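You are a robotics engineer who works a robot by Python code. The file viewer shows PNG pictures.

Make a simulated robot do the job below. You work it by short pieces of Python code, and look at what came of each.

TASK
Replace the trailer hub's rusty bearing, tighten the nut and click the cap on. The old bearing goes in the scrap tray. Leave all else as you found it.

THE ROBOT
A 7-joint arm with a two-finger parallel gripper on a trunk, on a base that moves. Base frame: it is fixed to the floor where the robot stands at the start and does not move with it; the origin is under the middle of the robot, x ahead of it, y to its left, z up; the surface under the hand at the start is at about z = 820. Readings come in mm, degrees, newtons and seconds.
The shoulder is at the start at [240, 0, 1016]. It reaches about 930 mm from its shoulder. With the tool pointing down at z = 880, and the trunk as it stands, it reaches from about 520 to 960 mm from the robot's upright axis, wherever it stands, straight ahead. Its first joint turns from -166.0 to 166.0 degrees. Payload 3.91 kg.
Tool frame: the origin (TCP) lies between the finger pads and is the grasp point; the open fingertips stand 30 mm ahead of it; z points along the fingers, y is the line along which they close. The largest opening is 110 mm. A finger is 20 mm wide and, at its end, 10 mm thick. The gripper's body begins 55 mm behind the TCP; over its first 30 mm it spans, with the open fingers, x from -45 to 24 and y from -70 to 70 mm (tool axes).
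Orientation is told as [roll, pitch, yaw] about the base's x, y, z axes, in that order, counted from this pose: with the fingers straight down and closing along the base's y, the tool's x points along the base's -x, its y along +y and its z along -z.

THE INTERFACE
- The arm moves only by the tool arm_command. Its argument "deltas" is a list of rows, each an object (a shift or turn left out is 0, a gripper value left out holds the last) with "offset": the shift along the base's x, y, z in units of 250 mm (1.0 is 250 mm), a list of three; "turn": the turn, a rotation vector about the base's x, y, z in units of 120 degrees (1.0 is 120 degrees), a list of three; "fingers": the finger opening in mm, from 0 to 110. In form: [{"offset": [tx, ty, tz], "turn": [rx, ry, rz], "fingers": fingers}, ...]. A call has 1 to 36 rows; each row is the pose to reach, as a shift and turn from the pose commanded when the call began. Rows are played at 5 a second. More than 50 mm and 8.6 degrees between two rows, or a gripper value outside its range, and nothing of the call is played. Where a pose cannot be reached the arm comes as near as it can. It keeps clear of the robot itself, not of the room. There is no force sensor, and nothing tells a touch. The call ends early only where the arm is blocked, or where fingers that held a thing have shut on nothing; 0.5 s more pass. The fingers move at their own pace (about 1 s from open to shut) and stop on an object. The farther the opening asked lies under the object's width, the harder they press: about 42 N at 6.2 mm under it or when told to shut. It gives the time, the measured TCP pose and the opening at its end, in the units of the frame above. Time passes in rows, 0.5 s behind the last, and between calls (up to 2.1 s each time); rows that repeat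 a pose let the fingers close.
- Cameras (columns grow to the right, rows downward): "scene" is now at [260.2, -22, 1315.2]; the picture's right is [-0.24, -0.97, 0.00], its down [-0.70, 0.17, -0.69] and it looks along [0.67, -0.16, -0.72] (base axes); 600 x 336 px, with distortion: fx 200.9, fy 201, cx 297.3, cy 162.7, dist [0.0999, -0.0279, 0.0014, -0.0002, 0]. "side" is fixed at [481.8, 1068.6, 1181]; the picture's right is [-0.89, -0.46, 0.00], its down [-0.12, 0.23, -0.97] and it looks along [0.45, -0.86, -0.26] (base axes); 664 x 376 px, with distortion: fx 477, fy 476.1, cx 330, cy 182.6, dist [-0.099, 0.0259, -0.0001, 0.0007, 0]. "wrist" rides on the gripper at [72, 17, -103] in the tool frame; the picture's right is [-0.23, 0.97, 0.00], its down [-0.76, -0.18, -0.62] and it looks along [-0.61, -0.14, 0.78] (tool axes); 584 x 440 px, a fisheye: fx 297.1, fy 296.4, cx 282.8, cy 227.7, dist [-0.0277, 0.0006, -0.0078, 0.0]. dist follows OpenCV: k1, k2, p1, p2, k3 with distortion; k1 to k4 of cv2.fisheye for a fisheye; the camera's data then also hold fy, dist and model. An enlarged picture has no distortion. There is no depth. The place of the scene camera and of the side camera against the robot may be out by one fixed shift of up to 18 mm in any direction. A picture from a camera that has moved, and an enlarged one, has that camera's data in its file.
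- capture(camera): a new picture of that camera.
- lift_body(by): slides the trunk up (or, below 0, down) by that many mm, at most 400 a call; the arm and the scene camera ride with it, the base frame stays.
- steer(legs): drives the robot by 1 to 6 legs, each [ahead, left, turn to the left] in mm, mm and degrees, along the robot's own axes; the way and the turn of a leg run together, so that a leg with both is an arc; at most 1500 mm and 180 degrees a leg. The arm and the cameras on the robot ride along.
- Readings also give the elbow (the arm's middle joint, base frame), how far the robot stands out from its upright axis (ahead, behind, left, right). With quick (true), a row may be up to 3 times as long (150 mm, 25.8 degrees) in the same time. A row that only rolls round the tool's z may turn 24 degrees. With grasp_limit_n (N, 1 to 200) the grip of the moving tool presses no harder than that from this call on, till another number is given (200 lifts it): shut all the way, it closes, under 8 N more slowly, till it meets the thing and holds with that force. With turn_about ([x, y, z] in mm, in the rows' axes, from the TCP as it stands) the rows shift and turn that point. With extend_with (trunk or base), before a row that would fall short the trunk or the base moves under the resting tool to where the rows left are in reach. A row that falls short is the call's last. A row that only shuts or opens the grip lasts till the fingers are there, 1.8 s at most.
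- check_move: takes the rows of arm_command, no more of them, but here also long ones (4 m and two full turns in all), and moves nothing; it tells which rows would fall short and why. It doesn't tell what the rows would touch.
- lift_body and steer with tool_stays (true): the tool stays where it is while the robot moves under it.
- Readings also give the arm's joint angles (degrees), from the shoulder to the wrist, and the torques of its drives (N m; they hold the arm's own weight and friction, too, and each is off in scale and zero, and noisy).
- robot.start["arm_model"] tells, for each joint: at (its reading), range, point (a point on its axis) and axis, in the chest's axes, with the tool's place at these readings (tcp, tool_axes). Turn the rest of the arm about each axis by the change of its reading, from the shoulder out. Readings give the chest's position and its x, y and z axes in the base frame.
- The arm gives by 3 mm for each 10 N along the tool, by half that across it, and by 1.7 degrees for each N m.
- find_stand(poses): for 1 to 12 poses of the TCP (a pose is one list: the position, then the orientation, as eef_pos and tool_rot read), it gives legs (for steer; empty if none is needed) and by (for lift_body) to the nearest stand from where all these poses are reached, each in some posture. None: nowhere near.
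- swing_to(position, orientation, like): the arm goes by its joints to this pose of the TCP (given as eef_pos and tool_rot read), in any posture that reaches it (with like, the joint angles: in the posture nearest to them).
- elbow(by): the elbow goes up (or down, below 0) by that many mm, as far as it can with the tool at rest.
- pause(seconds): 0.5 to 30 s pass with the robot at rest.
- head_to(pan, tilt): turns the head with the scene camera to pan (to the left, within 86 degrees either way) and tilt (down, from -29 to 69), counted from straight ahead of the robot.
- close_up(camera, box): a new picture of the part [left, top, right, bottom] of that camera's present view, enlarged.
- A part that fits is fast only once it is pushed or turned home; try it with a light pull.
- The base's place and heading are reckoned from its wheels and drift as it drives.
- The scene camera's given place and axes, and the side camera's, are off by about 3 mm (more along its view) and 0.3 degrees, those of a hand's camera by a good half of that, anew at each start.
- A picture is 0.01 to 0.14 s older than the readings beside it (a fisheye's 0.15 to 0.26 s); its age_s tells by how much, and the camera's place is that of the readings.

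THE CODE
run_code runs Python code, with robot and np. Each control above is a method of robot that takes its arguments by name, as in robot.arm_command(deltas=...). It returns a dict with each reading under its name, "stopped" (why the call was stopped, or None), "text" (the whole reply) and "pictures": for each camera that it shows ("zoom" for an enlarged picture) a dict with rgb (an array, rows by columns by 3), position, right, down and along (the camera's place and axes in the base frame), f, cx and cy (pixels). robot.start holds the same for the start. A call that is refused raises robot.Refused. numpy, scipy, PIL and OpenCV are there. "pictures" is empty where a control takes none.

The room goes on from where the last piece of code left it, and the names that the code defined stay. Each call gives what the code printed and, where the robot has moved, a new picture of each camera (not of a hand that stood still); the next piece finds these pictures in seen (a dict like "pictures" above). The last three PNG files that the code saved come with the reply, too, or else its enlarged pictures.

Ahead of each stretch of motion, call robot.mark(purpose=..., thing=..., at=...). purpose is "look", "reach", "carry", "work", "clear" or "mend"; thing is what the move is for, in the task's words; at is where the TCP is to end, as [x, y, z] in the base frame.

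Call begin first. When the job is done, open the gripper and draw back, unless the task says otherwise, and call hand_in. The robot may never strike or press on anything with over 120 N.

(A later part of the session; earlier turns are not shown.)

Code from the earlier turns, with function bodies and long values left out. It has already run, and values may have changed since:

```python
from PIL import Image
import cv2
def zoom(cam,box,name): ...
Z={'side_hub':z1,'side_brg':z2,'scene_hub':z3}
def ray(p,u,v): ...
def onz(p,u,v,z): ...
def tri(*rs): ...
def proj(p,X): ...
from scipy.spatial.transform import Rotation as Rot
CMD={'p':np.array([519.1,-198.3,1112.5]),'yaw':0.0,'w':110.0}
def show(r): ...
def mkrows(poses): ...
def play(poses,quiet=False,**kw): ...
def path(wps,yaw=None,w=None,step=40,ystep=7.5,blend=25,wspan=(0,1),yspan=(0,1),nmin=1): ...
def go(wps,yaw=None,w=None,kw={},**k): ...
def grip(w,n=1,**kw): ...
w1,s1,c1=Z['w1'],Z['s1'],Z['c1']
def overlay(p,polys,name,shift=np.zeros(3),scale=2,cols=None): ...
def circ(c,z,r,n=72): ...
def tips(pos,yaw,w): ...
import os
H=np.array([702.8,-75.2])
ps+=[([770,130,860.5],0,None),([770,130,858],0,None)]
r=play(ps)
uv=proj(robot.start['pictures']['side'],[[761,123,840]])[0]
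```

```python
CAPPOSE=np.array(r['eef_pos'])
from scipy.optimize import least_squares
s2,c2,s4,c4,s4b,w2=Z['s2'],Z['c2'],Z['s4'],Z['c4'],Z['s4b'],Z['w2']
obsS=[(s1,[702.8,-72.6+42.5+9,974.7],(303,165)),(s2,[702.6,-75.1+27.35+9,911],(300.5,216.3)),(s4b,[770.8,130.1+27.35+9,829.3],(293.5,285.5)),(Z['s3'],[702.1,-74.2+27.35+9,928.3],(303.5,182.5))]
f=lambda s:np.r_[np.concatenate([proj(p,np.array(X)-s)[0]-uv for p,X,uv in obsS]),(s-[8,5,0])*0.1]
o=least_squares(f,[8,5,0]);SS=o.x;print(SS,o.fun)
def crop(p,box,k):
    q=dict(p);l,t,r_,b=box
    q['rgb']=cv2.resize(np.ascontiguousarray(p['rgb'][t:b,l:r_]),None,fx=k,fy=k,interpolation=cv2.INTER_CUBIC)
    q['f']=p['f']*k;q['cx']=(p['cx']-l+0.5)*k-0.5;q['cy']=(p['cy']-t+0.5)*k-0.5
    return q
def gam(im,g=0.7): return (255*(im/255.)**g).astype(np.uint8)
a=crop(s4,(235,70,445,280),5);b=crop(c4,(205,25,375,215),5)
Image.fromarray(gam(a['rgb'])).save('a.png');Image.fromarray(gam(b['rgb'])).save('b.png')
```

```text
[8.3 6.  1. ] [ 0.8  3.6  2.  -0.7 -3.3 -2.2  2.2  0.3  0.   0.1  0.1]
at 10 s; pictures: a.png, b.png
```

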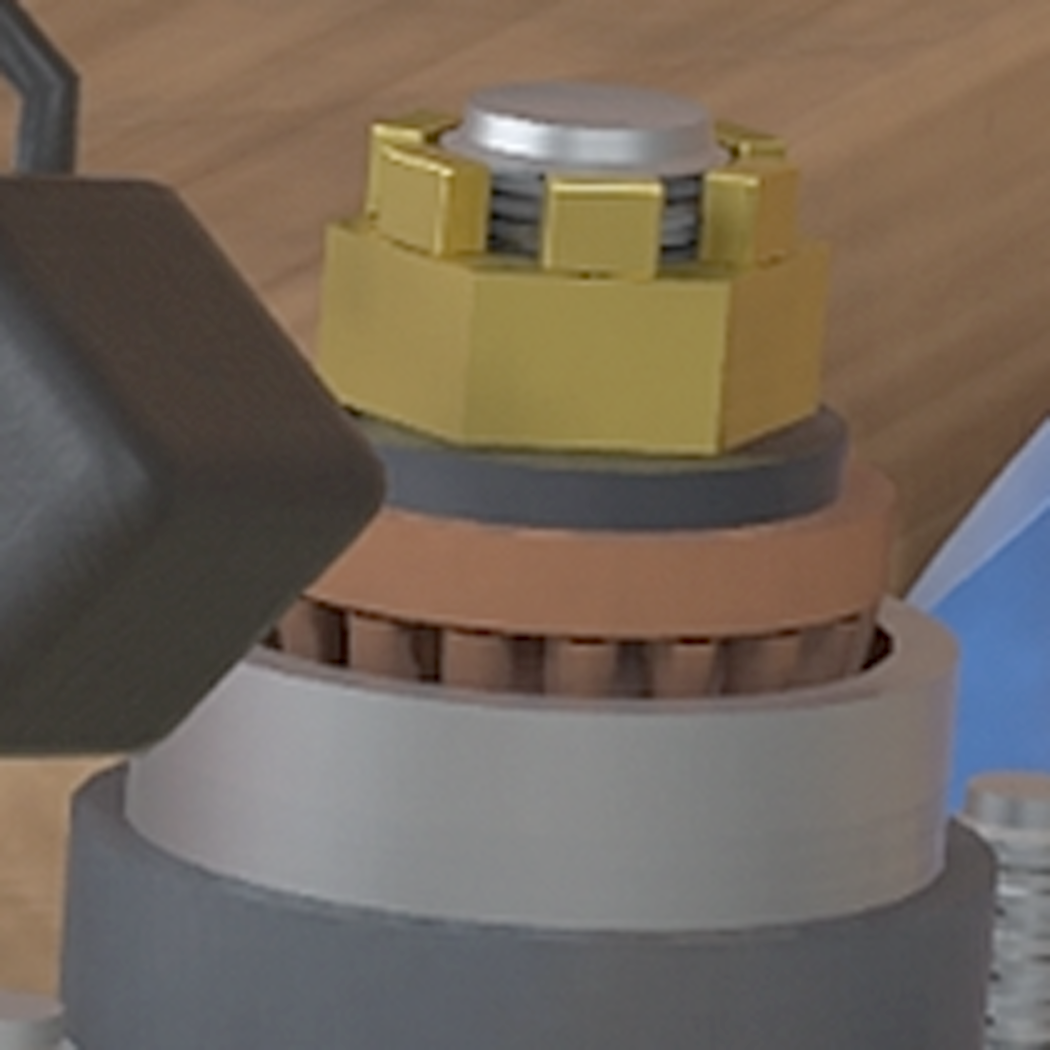

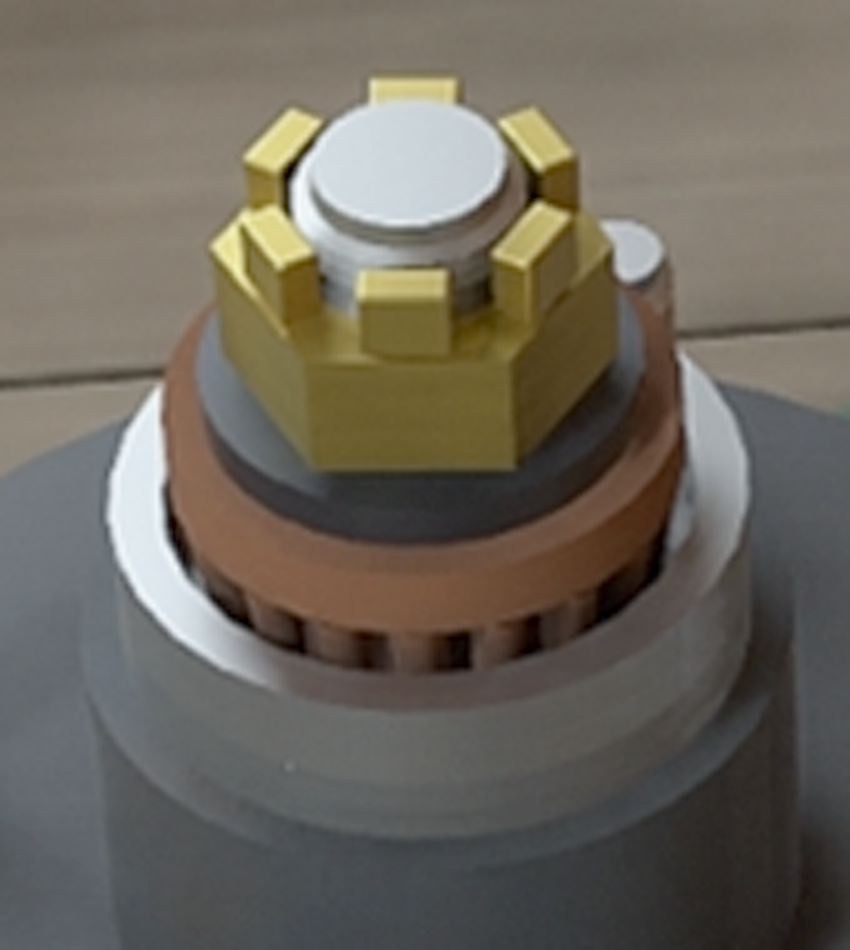

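```python
def hexc(c,af,ang,z,k):
    t=np.radians(ang+30+60*k);R=af/np.sqrt(3);return np.array([c[0]+R*np.cos(t),c[1]+R*np.sin(t),z])
# ang: direction of a flat's normal
def res(x):
    af,ang,zt,zb,zs=x[:5];ss=np.array([x[5],6,1.0]);sc=np.array([x[6],x[7],1.0])
    e=[]
    for k,uv in ((0,(328,228)),(1,(476,274)),(2,(730,285)),(3,(830,243))): e+=list(proj(a,hexc(H,af,ang,zt,k)-ss)[0]-uv)
    for k,uv in ((1,(468,443)),(2,(720,453)),(3,(820,408))): e+=list(proj(a,hexc(H,af,ang,zb,k)-ss)[0]-uv)
    for k,uv in ((1,(211,247)),(2,(305,362)),(3,(513,365)),(4,(612,252))): e+=list(proj(b,hexc(H,af,ang,zt,k)-sc)[0]-uv)
    for k,uv in ((2,(313,470)),(3,(516,470))): e+=list(proj(b,hexc(H,af,ang,zb,k)-sc)[0]-uv)
    e+=list(proj(a,np.r_[H,zs]-ss)[0]-(590,107));e+=list(proj(b,np.r_[H,zs]-sc)[0]-(410,162))
    return np.array(e)
o=least_squares(res,[27,-12,938,928,945,8,8,6]);np.set_printoptions(precision=2);print(o.x,np.abs(o.fun).max())
af,ang,zt,zb,zs=o.x[:5];SS=np.array([o.x[5],6,1.]);SC=np.array([o.x[6],o.x[7],1.])
M=[[hexc(H,af,ang,zt,k) for k in range(6)],circ(H,zb,17),circ(H,zb-4,17),circ(H,zb-4,20),circ(H,zb-10,20),circ(H,zb-14,25.5),circ(H,zb-28,25.5),circ(H,zb-28,28.5),circ(H,zs,7.5),circ(H,zs-2,9)]
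a2=dict(a);a2['rgb']=gam(a['rgb']);b2=dict(b);b2['rgb']=gam(b['rgb'])
overlay(a2,M,'a.png',SS,1);overlay(b2,M,'b.png',SC,1)
```

```text
[ 26.93 -12.79 940.89 930.02 949.38   6.69  13.59   5.15] 7.212156028105255
at 10 s; pictures: a.png, b.png
```

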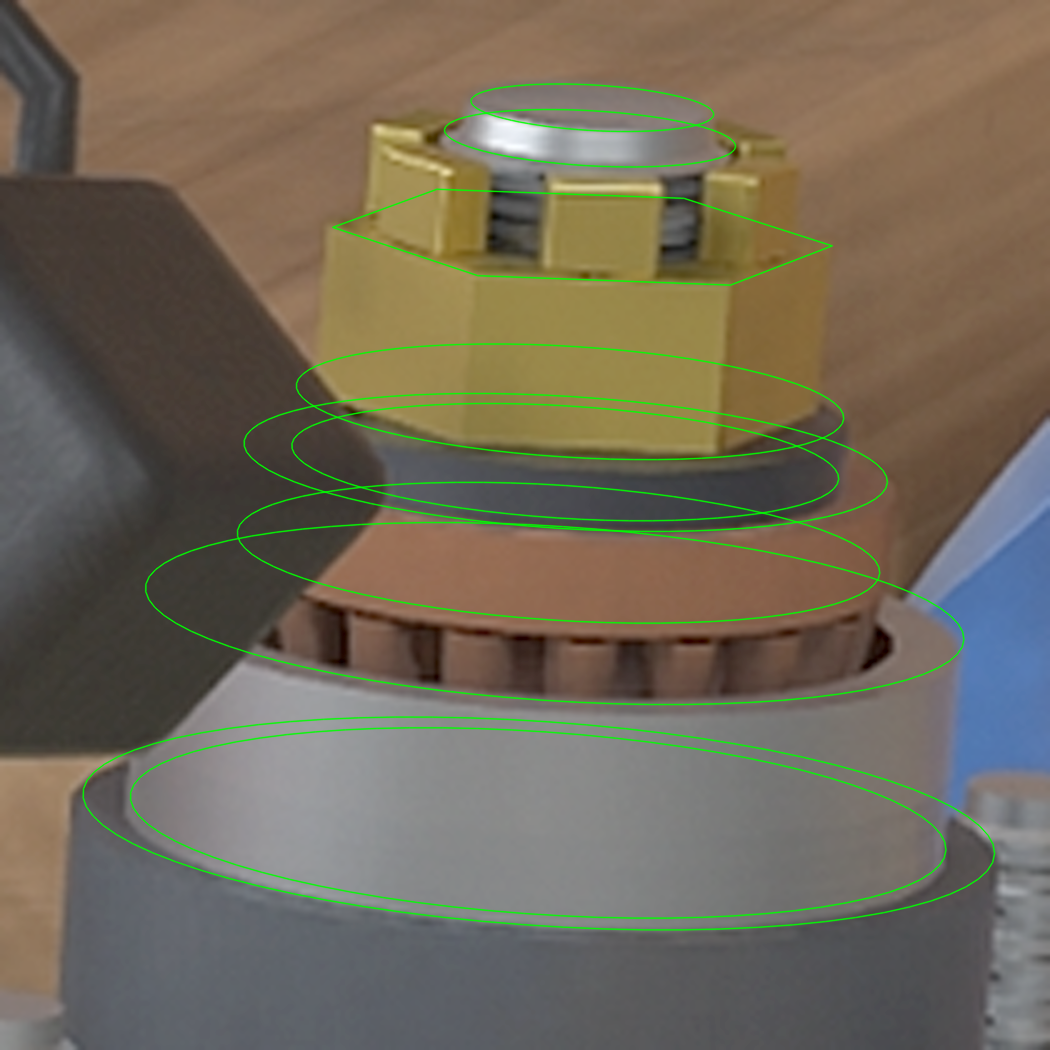

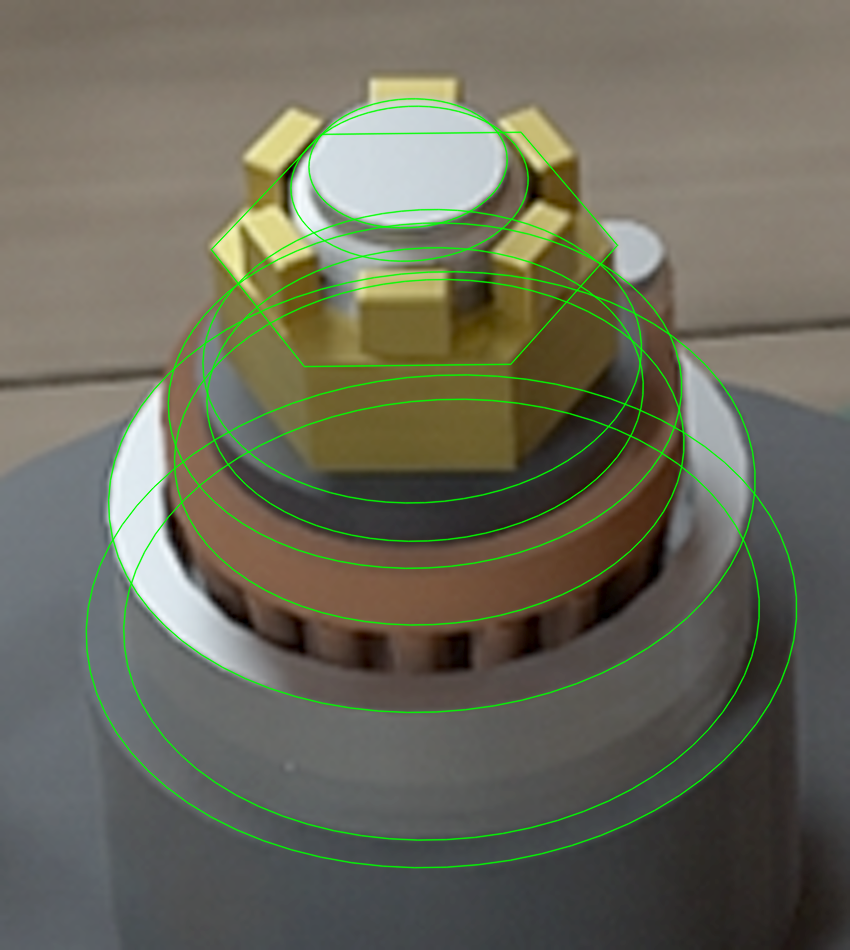

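```python
robot.mark(purpose='clear',thing='cap',at=[770,130,930])
r=grip(74)
H=np.array([703.0,-75.0])
robot.mark(purpose='reach',thing='nut',at=[H[0],H[1],962])
ps=path([[770,130,950],[712,-48,1005],[H[0],H[1],1000],[H[0],H[1],985]],yaw=-42.8,w=44,blend=35,wspan=(0.3,1),yspan=(0.18,0.95))
print(len(ps))
r=play(ps)
print(r['text'])
Z['w5']=zoom('wrist',[200,90,370,260],'a.png')
Z['s5']=zoom('side',[440,135,500,185],'b.png')
Z['c5']=zoom('scene',[255,125,311,170],'c.png')
```

```text
t 10.5 pos [770.8, 130.0, 859.3] rot [0.0, 0.1, 0.0] w 73.7 stopped None
  q [-60.3, 95.0, 87.9, 92.8, 84.9, 91.9, 147.5] tau [0.56, 15.89, -6.8, -1.22, 0.01, -0.08, -0.06] | cmd [770. 130. 858.] 0.0 74.0
11
t 13.1 pos [701.6, -75.7, 986.5] rot [-0.1, -0.3, -42.7] w 43.5 stopped None
  q [-45.1, 104.1, 74.8, 104.0, 72.3, 100.6, 160.3] tau [0.32, 12.96, -6.22, -2.19, 0.09, -0.15, -0.05] | cmd [703. -75. 985.] -42.8 44.0
clock: 13.1
eef_pos: [701.6, -75.7, 986.5]
tool_rot: [-0.1, -0.3, -42.7]
width: 43.5
joint angles: [-45.1, 104.1, 74.8, 104.0, 72.3, 100.6, 160.3]
joint torques: [0.32, 12.96, -6.22, -2.19, 0.09, -0.15, -0.05]
elbow: [506.8, 219.3, 1114.4]
joints allow a turn about the tool's z of: [10.0, -340.0]
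trunk travel left (down, up): [-531.0, 152.0]
robot x, y, heading: [-1.1, 2.1, 0.2]
stands out: [757.0, 340.0, 340.0, 340.0]
chest position: [140.1, -0.4, 1014.8]
chest axes: [[1.0, 0.0, 0.0], [0.0, 1.0, 0.0], [0.0, 0.0, 1.0]]
head pan, tilt: [-13.7, 46.1]
at 13 s; pictures: scene, wrist, side, a.png, b.png, c.png
```

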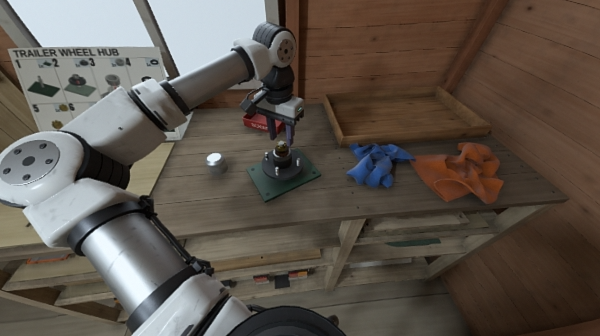

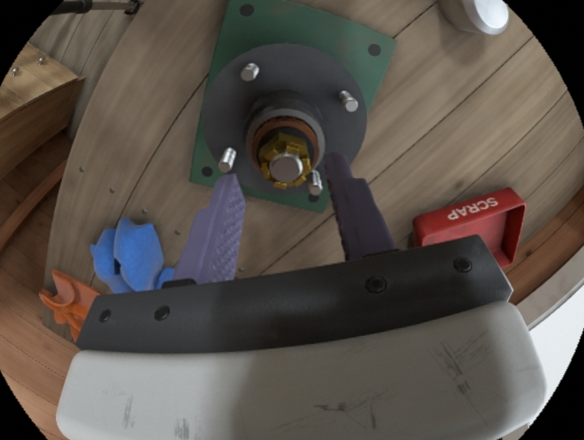

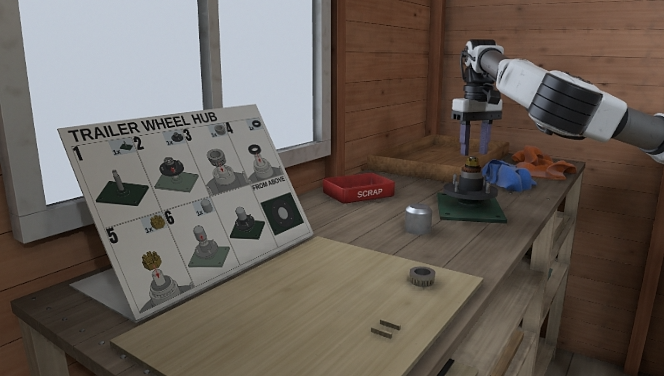

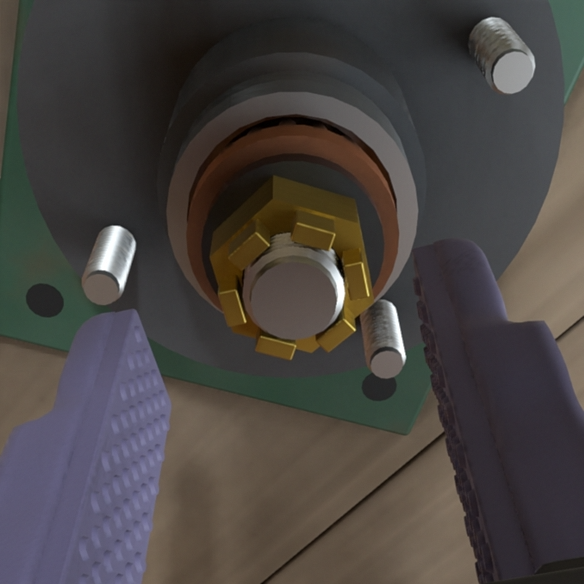

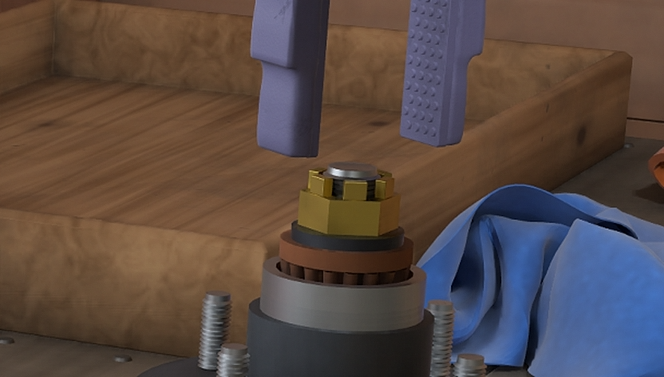

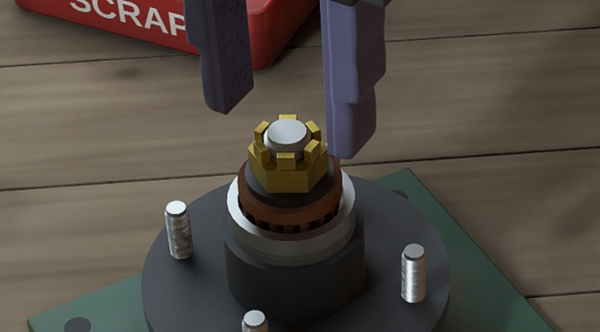

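```python
w5,s5,c5=Z['w5'],Z['s5'],Z['c5']
def tips(pos,rot,w):
    R=Rot.from_euler('xyz',rot,degrees=True).as_matrix();out=[]
    for s in (1,-1):
        P=np.array([[-10,s*w/2,-30],[10,s*w/2,-30],[10,s*(w/2+10),-30],[-10,s*(w/2+10),-30]])
        out.append(P@R.T+np.array(pos))
        P=np.array([[-10,s*w/2,-30],[10,s*w/2,-30],[10,s*w/2,0],[-10,s*w/2,0]])
        out.append(P@R.T+np.array(pos))
    return out
rr=robot.capture(camera='wrist');print(rr['text'])
print(w5['position'],seen['wrist']['position'])
T=tips(r['eef_pos'],r['tool_rot'],r['width'])
M=T+[[hexc(H,af,ang,zt,k) for k in range(6)],circ(H,915.5,25.5),circ(H,zs,7.5)]
def G(p,g=0.7):
    q=dict(p);q['rgb']=gam(p['rgb'],g);return q
overlay(G(w5),M,'a.png');overlay(G(s5),M,'b.png',SS);overlay(G(c5),M,'c.png',SC)
```

```text
taken
[ 660.6  -13.2 1089.5] [ 660.6  -13.2 1089.5]
at 13 s; pictures: a.png, b.png, c.png
```

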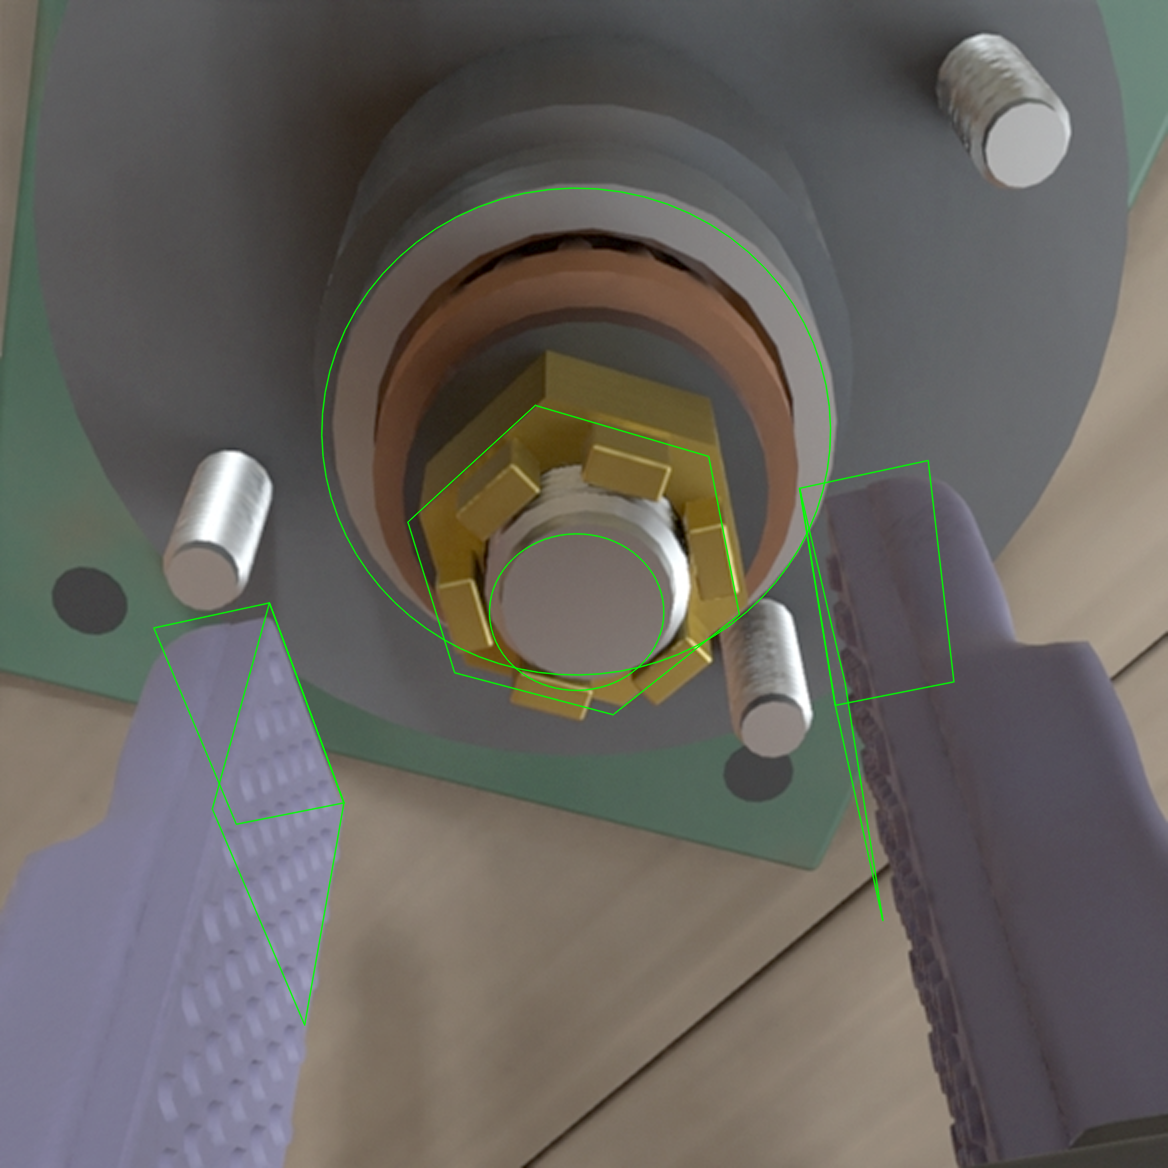

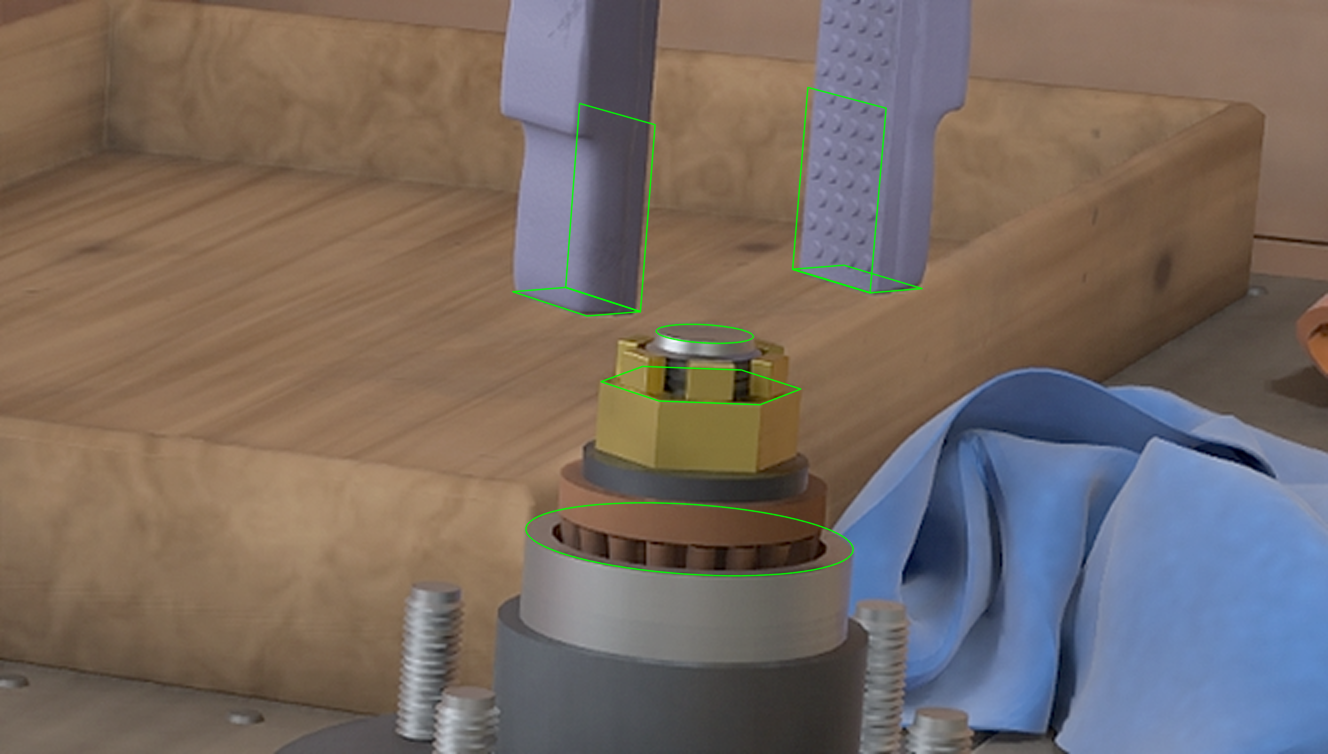

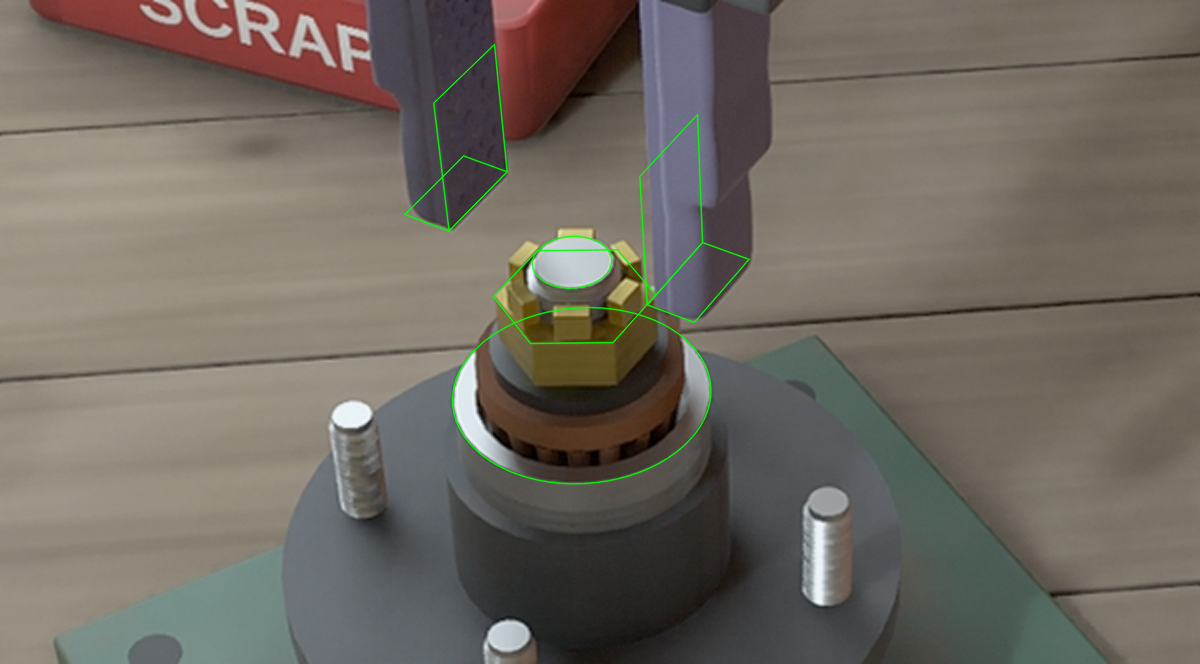

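```python
ps=path([[H[0],H[1],961.3]],step=12)
r=play(ps+[(ps[-1][0],-42.8,0)])
Z['w6']=zoom('wrist',[200,90,370,260],'a.png')
Z['s6']=zoom('side',[440,135,500,185],'b.png')
Z['c6']=zoom('scene',[255,125,311,170],'c.png')
RAW=[(robot.capture(camera='wrist')['pictures']['wrist'],r['eef_pos'],r['tool_rot'])]
def twist(dyaw,dz=0,step=22,w=None,a0=3.0,a1=2.5):
    n=1
    while True:
        k=np.arange(1,n+1);v=np.minimum(np.minimum(k/a0,(n+1-k)/a1),1);u=np.cumsum(v)/v.sum()
        if v.max()/v.sum()*abs(dyaw)<=step: break
        n+=1
    return [(CMD['p']+[0,0,dz*ui],CMD['yaw']+dyaw*ui,w) for ui in u]
if 23<r['width']<27.5:
    robot.mark(purpose='work',thing='nut',at=[H[0],H[1],962])
    try: r=play(twist(90,0.6,step=16,a0=4))
    except robot.Refused as e:
        print(e); r=play(twist(90,0,step=16,a0=4))
    Z['w7']=zoom('wrist',[200,90,370,260],'c.png')
```

```text
t 15.0 pos [702.3, -72.2, 960.8] rot [0.2, -0.1, -42.7] w 26.2 stopped None
  q [-45.5, 102.4, 76.8, 105.6, 74.6, 98.9, 159.9] tau [1.3, 12.92, -6.95, -1.48, -0.54, -0.52, -0.04] | cmd [703.  -75.  961.3] -42.8 0.0
t 17.0 pos [702.9, -74.3, 962.3] rot [0.2, -0.3, 47.3] w 26.2 stopped None
  q [-46.6, 109.7, 82.1, 105.3, 69.0, 92.2, 72.3] tau [1.27, 12.88, -7.09, -2.07, -0.45, -0.54, -0.05] | cmd [703.  -75.  961.9] 47.2 0.0
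at 17 s; pictures: scene, wrist, side, a.png, b.png, c.png
```

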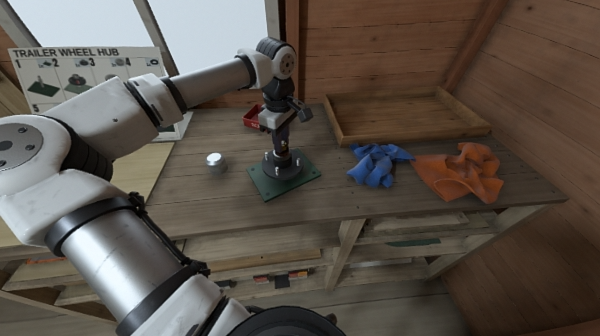

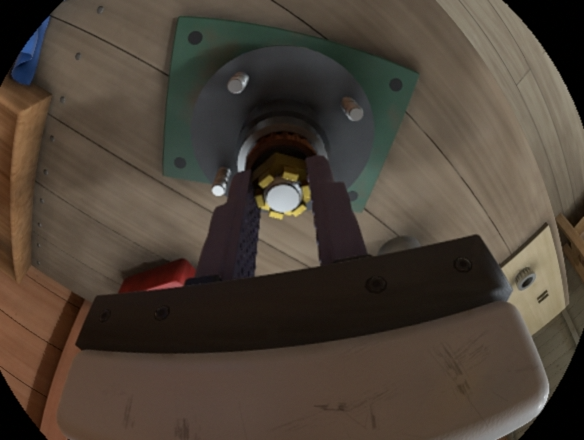

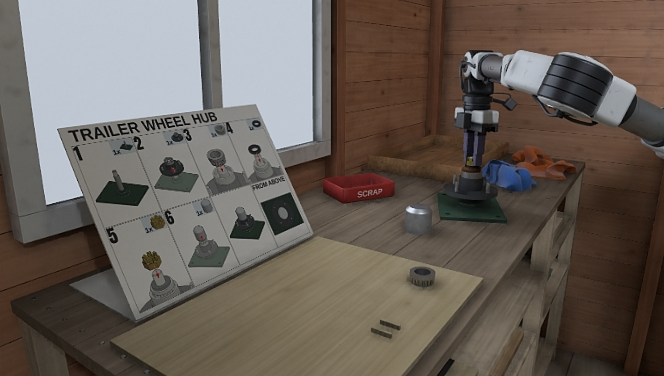

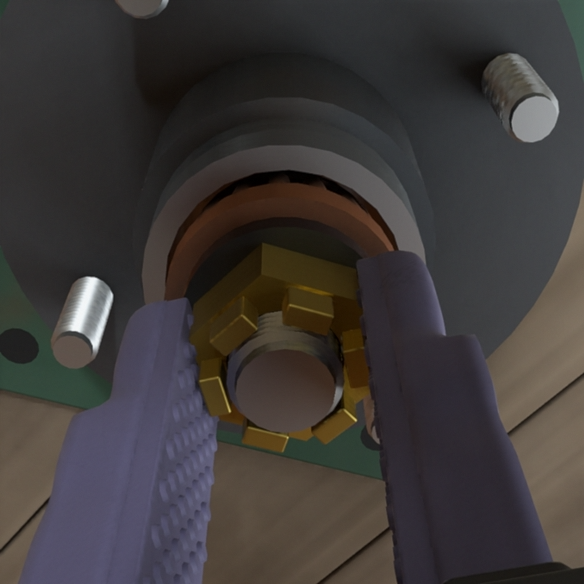

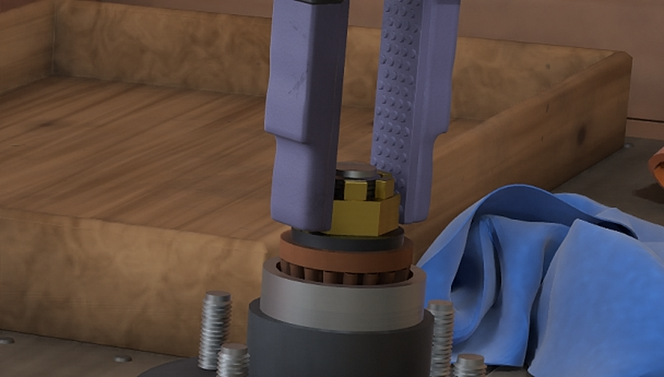

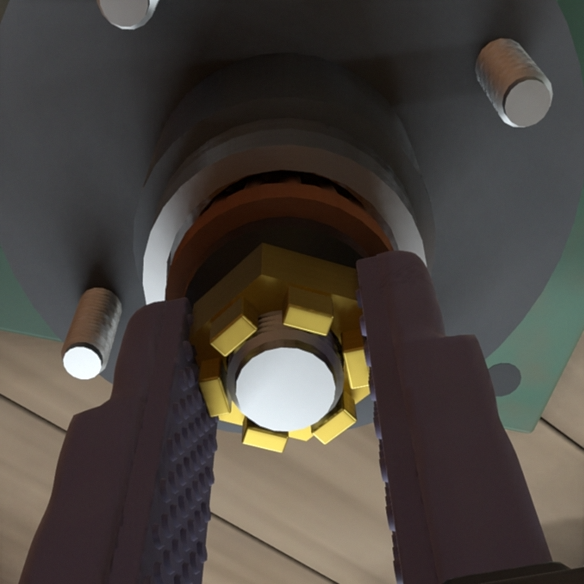

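```python
RAW.append((seen['wrist'],r['eef_pos'],r['tool_rot']))
H=np.array([703.0,-74.4])
ps=twist(235,1.3,step=23)
ps=[(np.r_[H,p[2]],y,w) for p,y,w in ps]
r=play(ps)
Z['w8']=zoom('wrist',[200,90,370,260],'a.png')
Z['s8']=zoom('side',[440,135,500,185],'b.png')
Z['c8']=zoom('scene',[255,125,311,170],'c.png')
```

```text
t 20.0 pos [703.1, -74.0, 962.7] rot [0.1, -0.2, -77.8] w 26.2 stopped None
  q [-47.3, 112.7, 84.0, 105.4, 66.7, 89.3, -161.4] tau [0.0, 13.53, -6.85, -3.28, -0.08, -0.1, -0.06] | cmd [703.  -74.4 963.2] 282.2 0.0
at 20 s; pictures: scene, wrist, side, a.png, b.png, c.png
```

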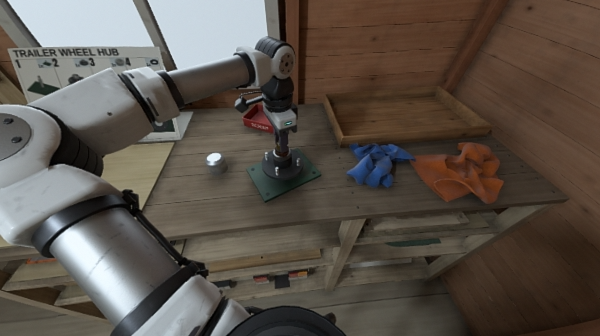

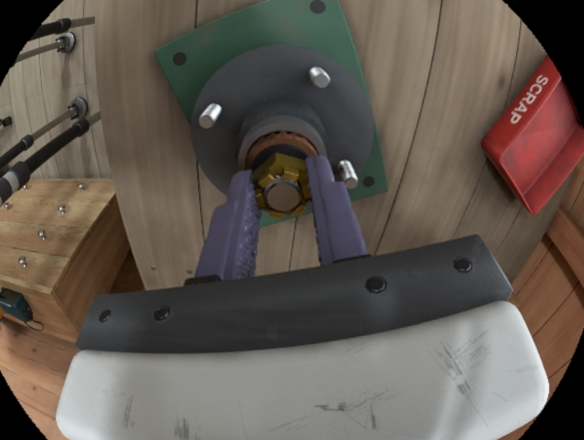

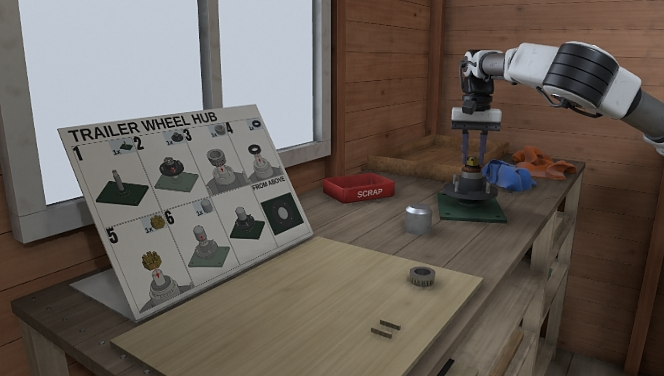

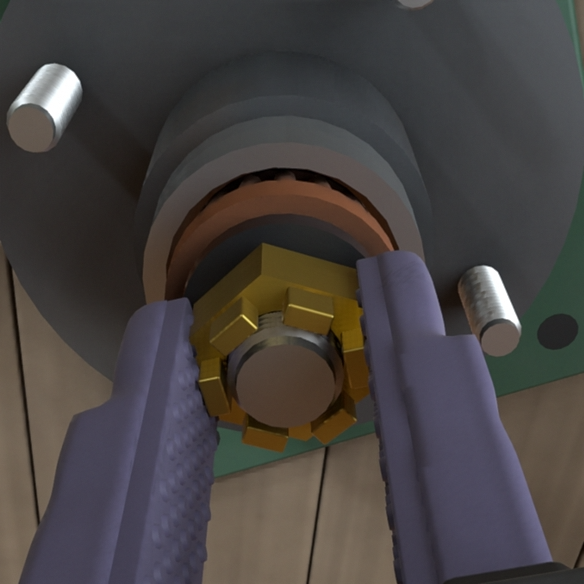

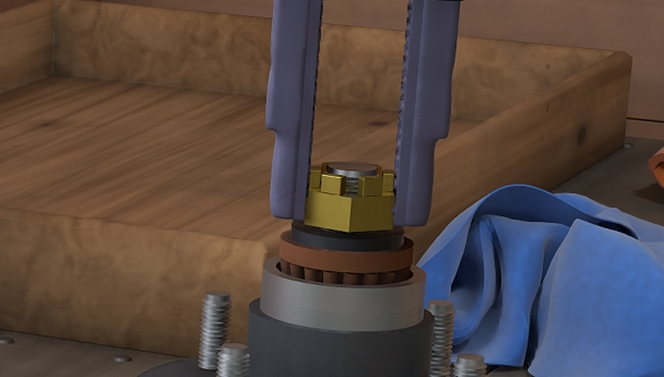

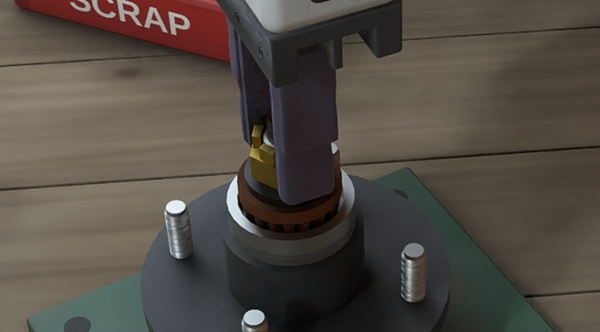

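```python
RAW.append((seen['wrist'],r['eef_pos'],r['tool_rot']))
A=[gam(crop(Z[k],(260,130,440,290),4)['rgb']) for k in ('s5','s8')]
Image.fromarray(np.hstack(A)).save('a.png')
A=[gam(crop(Z[k],(190,200,380,460),3)['rgb'],0.6) for k in ('w6','w7','w8')]
Image.fromarray(np.hstack(A)).save('b.png')
print(proj(Z['w6'],[[703,-74.4,949.4],[703,-74.4,948.4]]),proj(Z['s8'],np.array([[703,-74.4,949.4],[703,-74.4,948.4]])-SS))
```

```text
[[274.27 384.26]
 [274.3  380.71]] [[351.48 166.65]
 [351.24 169.69]]
at 20 s; pictures: a.png, b.png
```

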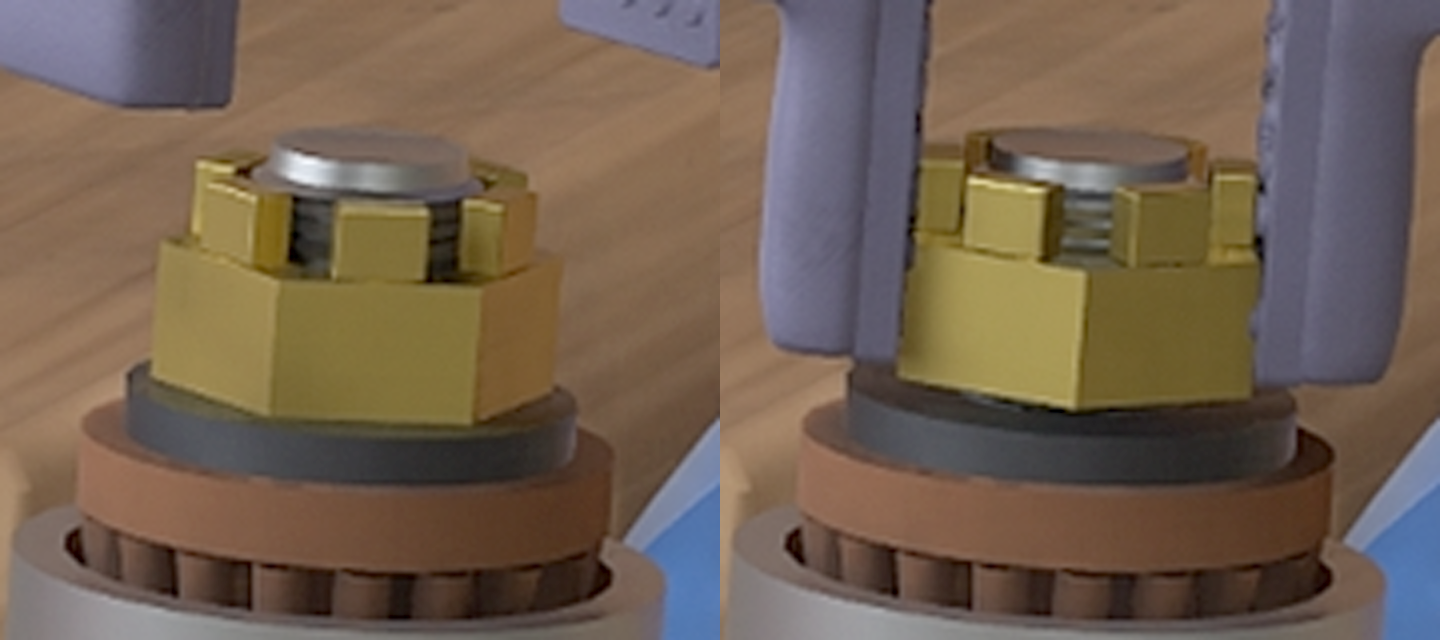

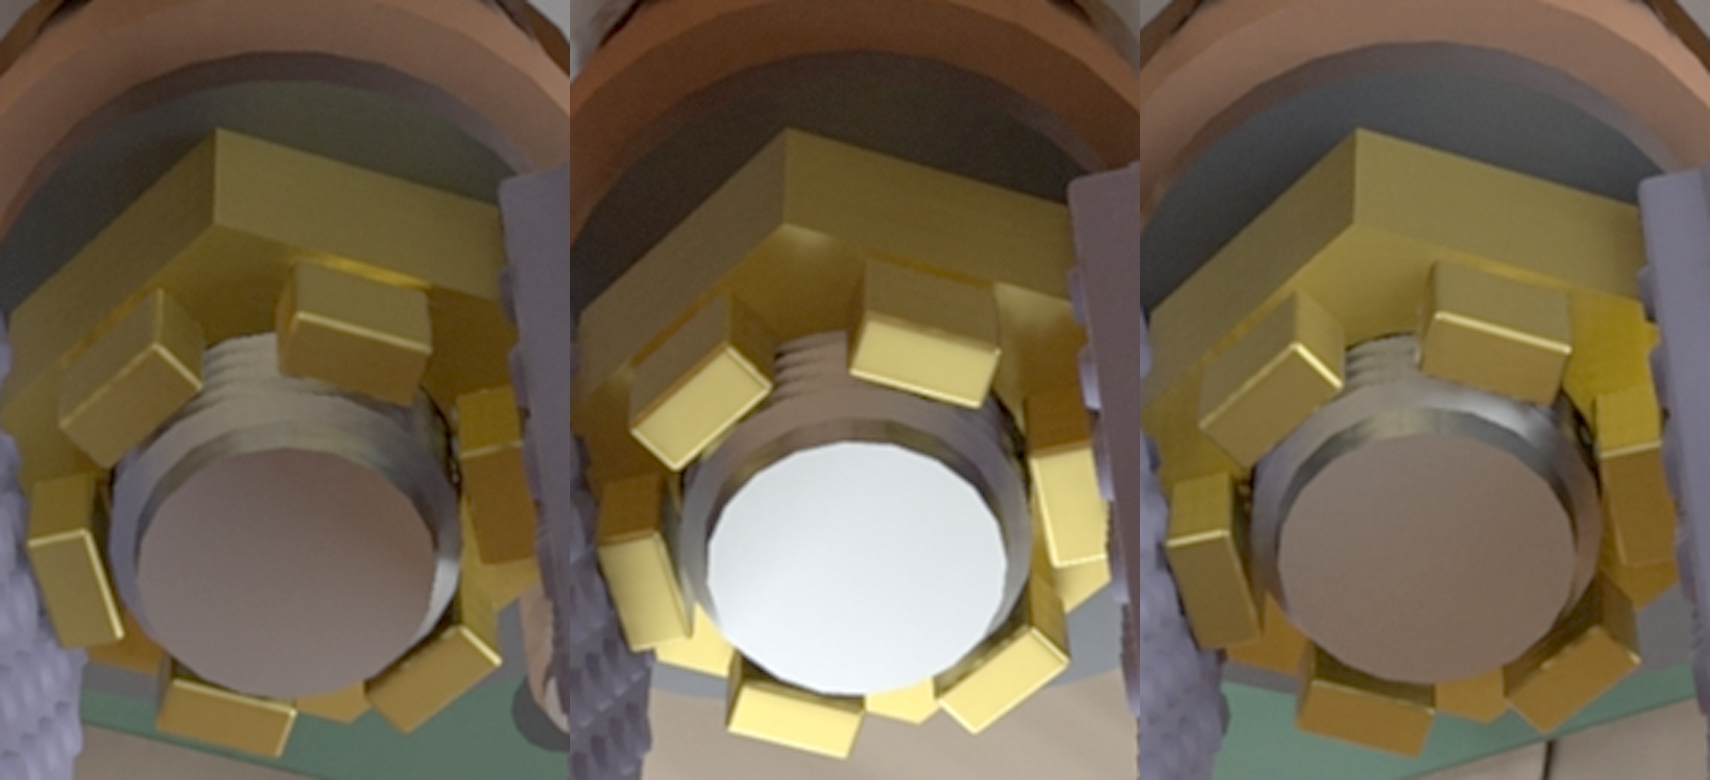

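```python
TURN=325.0
def unscrew():
    global TURN
    z0=961.3+TURN/360*1.5
    ps=[(CMD['p'],CMD['yaw'],42)]+twist(-300,z0-CMD['p'][2],step=23.5,a0=2,a1=2)
    ps+=[(ps[-1][0],ps[-1][1],0)]
    r=play(ps)
    wa=zoom('wrist',[200,90,370,260],'a.png')
    if r['stopped'] or not 25<r['width']<27.5: return r,wa,None
    r=play(twist(300,1.25+1.8,step=23.5,a0=2,a1=2));TURN+=300
    wb=zoom('wrist',[200,90,370,260],'a.png')
    s=zoom('side',[440,135,500,185],'b.png')
    Image.fromarray(np.hstack([gam(crop(q,(190,200,380,460),3)['rgb'],0.6) for q in (wa,wb)])).save('a.png')
    Image.fromarray(np.hstack([gam(crop(q,(260,130,440,290),4)['rgb']) for q in (Z['s8'],s)])).save('b.png')
    return r,wa,wb
robot.mark(purpose='work',thing='nut',at=[H[0],H[1],965.7])
r,wa,wb=unscrew()
```

```text
t 24.7 pos [702.8, -74.2, 962.8] rot [-0.2, -0.1, -18.0] w 26.2 stopped None
  q [-45.4, 102.4, 76.5, 105.3, 74.3, 99.3, 135.3] tau [0.38, 13.62, -6.45, -2.07, 0.09, -0.05, -0.06] | cmd [703.  -74.4 962.7] -17.8 0.0
t 28.0 pos [703.3, -72.4, 963.9] rot [-0.1, 0.0, -77.8] w 26.2 stopped None
  q [-47.0, 111.1, 82.7, 105.1, 67.7, 91.2, -161.9] tau [-0.27, 14.21, -7.94, -3.55, 0.22, -0.1, -0.09] | cmd [703.  -74.4 965.7] 282.2 0.0
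at 28 s; pictures: scene, wrist, side, a.png, b.png
```

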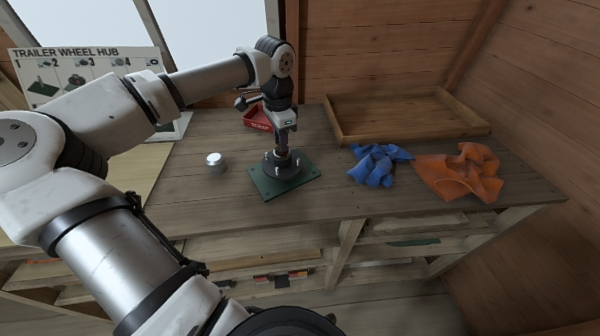

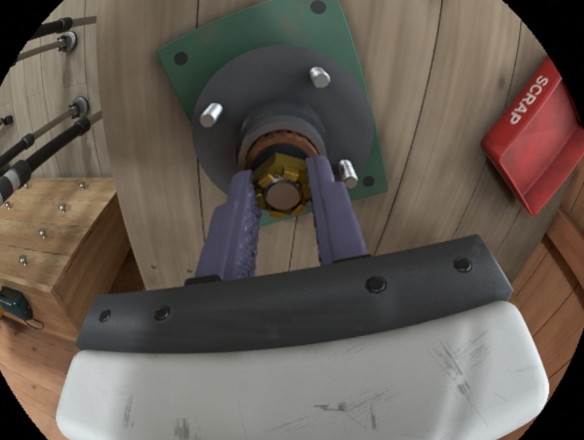

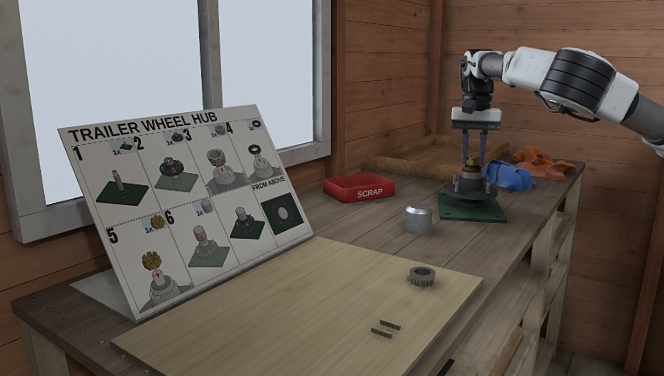

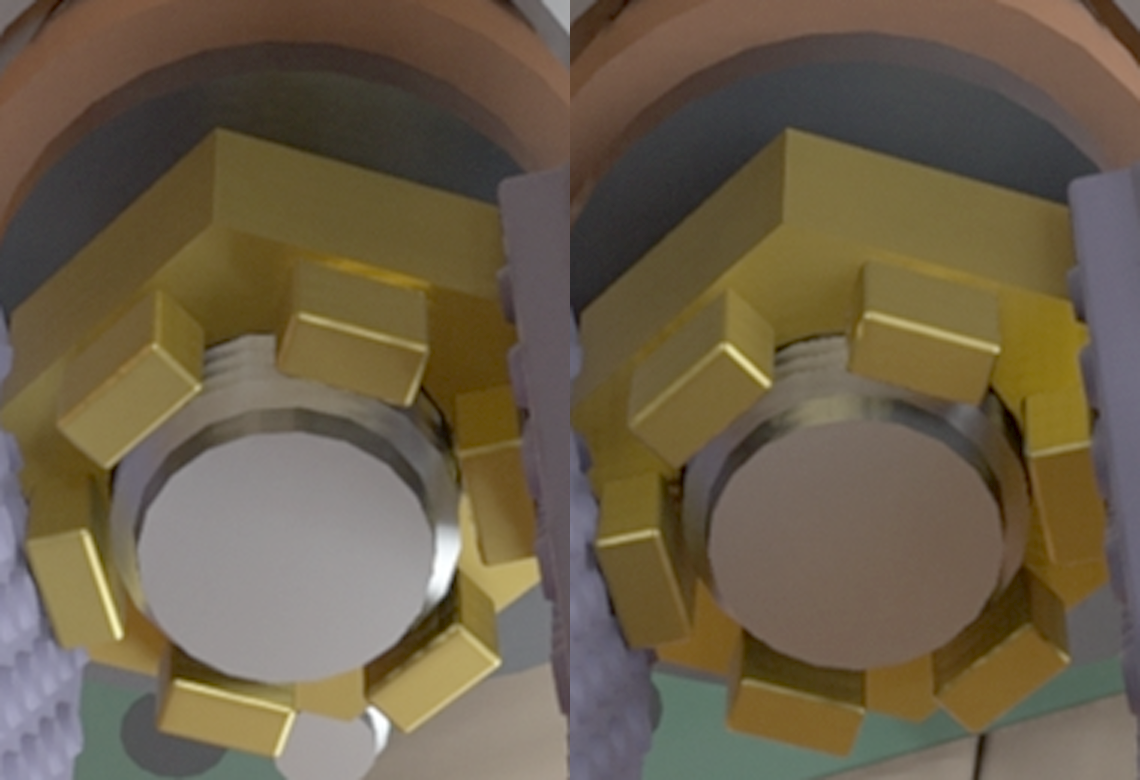

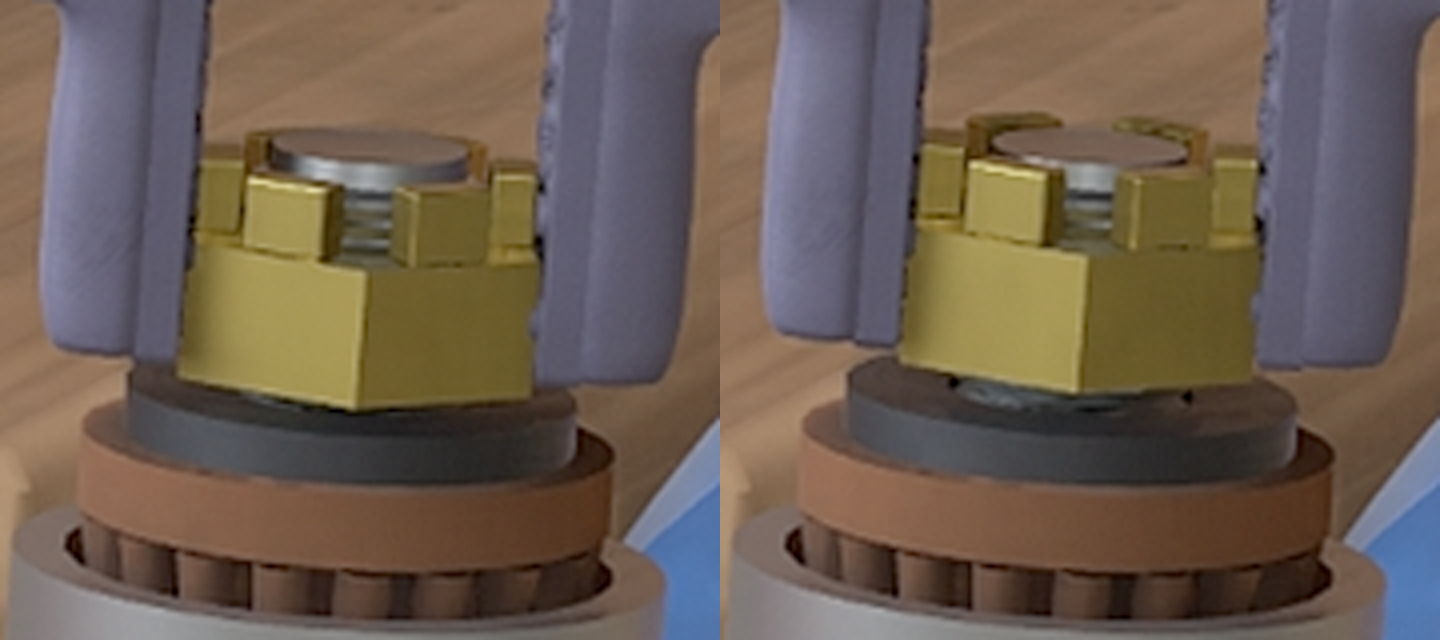

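```python
RAW.append((seen['wrist'],r['eef_pos'],r['tool_rot']))
Z['s8']=zoom('side',[440,135,500,185],'b.png')
r,wa,wb=unscrew();print(TURN)
```

```text
t 32.8 pos [701.9, -73.2, 963.8] rot [-0.3, 0.0, -17.7] w 26.2 stopped None
  q [-45.2, 101.4, 75.8, 105.3, 74.9, 100.3, 134.7] tau [0.46, 13.9, -6.99, -2.01, 0.35, -0.34, -0.03] | cmd [703.  -74.4 963.9] -17.8 0.0
t 36.0 pos [703.0, -74.2, 964.4] rot [-0.2, 0.1, -77.6] w 26.2 stopped None
  q [-47.2, 113.2, 84.2, 105.1, 66.1, 89.4, -161.2] tau [1.32, 14.43, -7.87, -3.12, -0.14, -0.69, -0.08] | cmd [703.  -74.4 967. ] 282.2 0.0
925.0
at 36 s; pictures: scene, wrist, side, a.png, b.png
```

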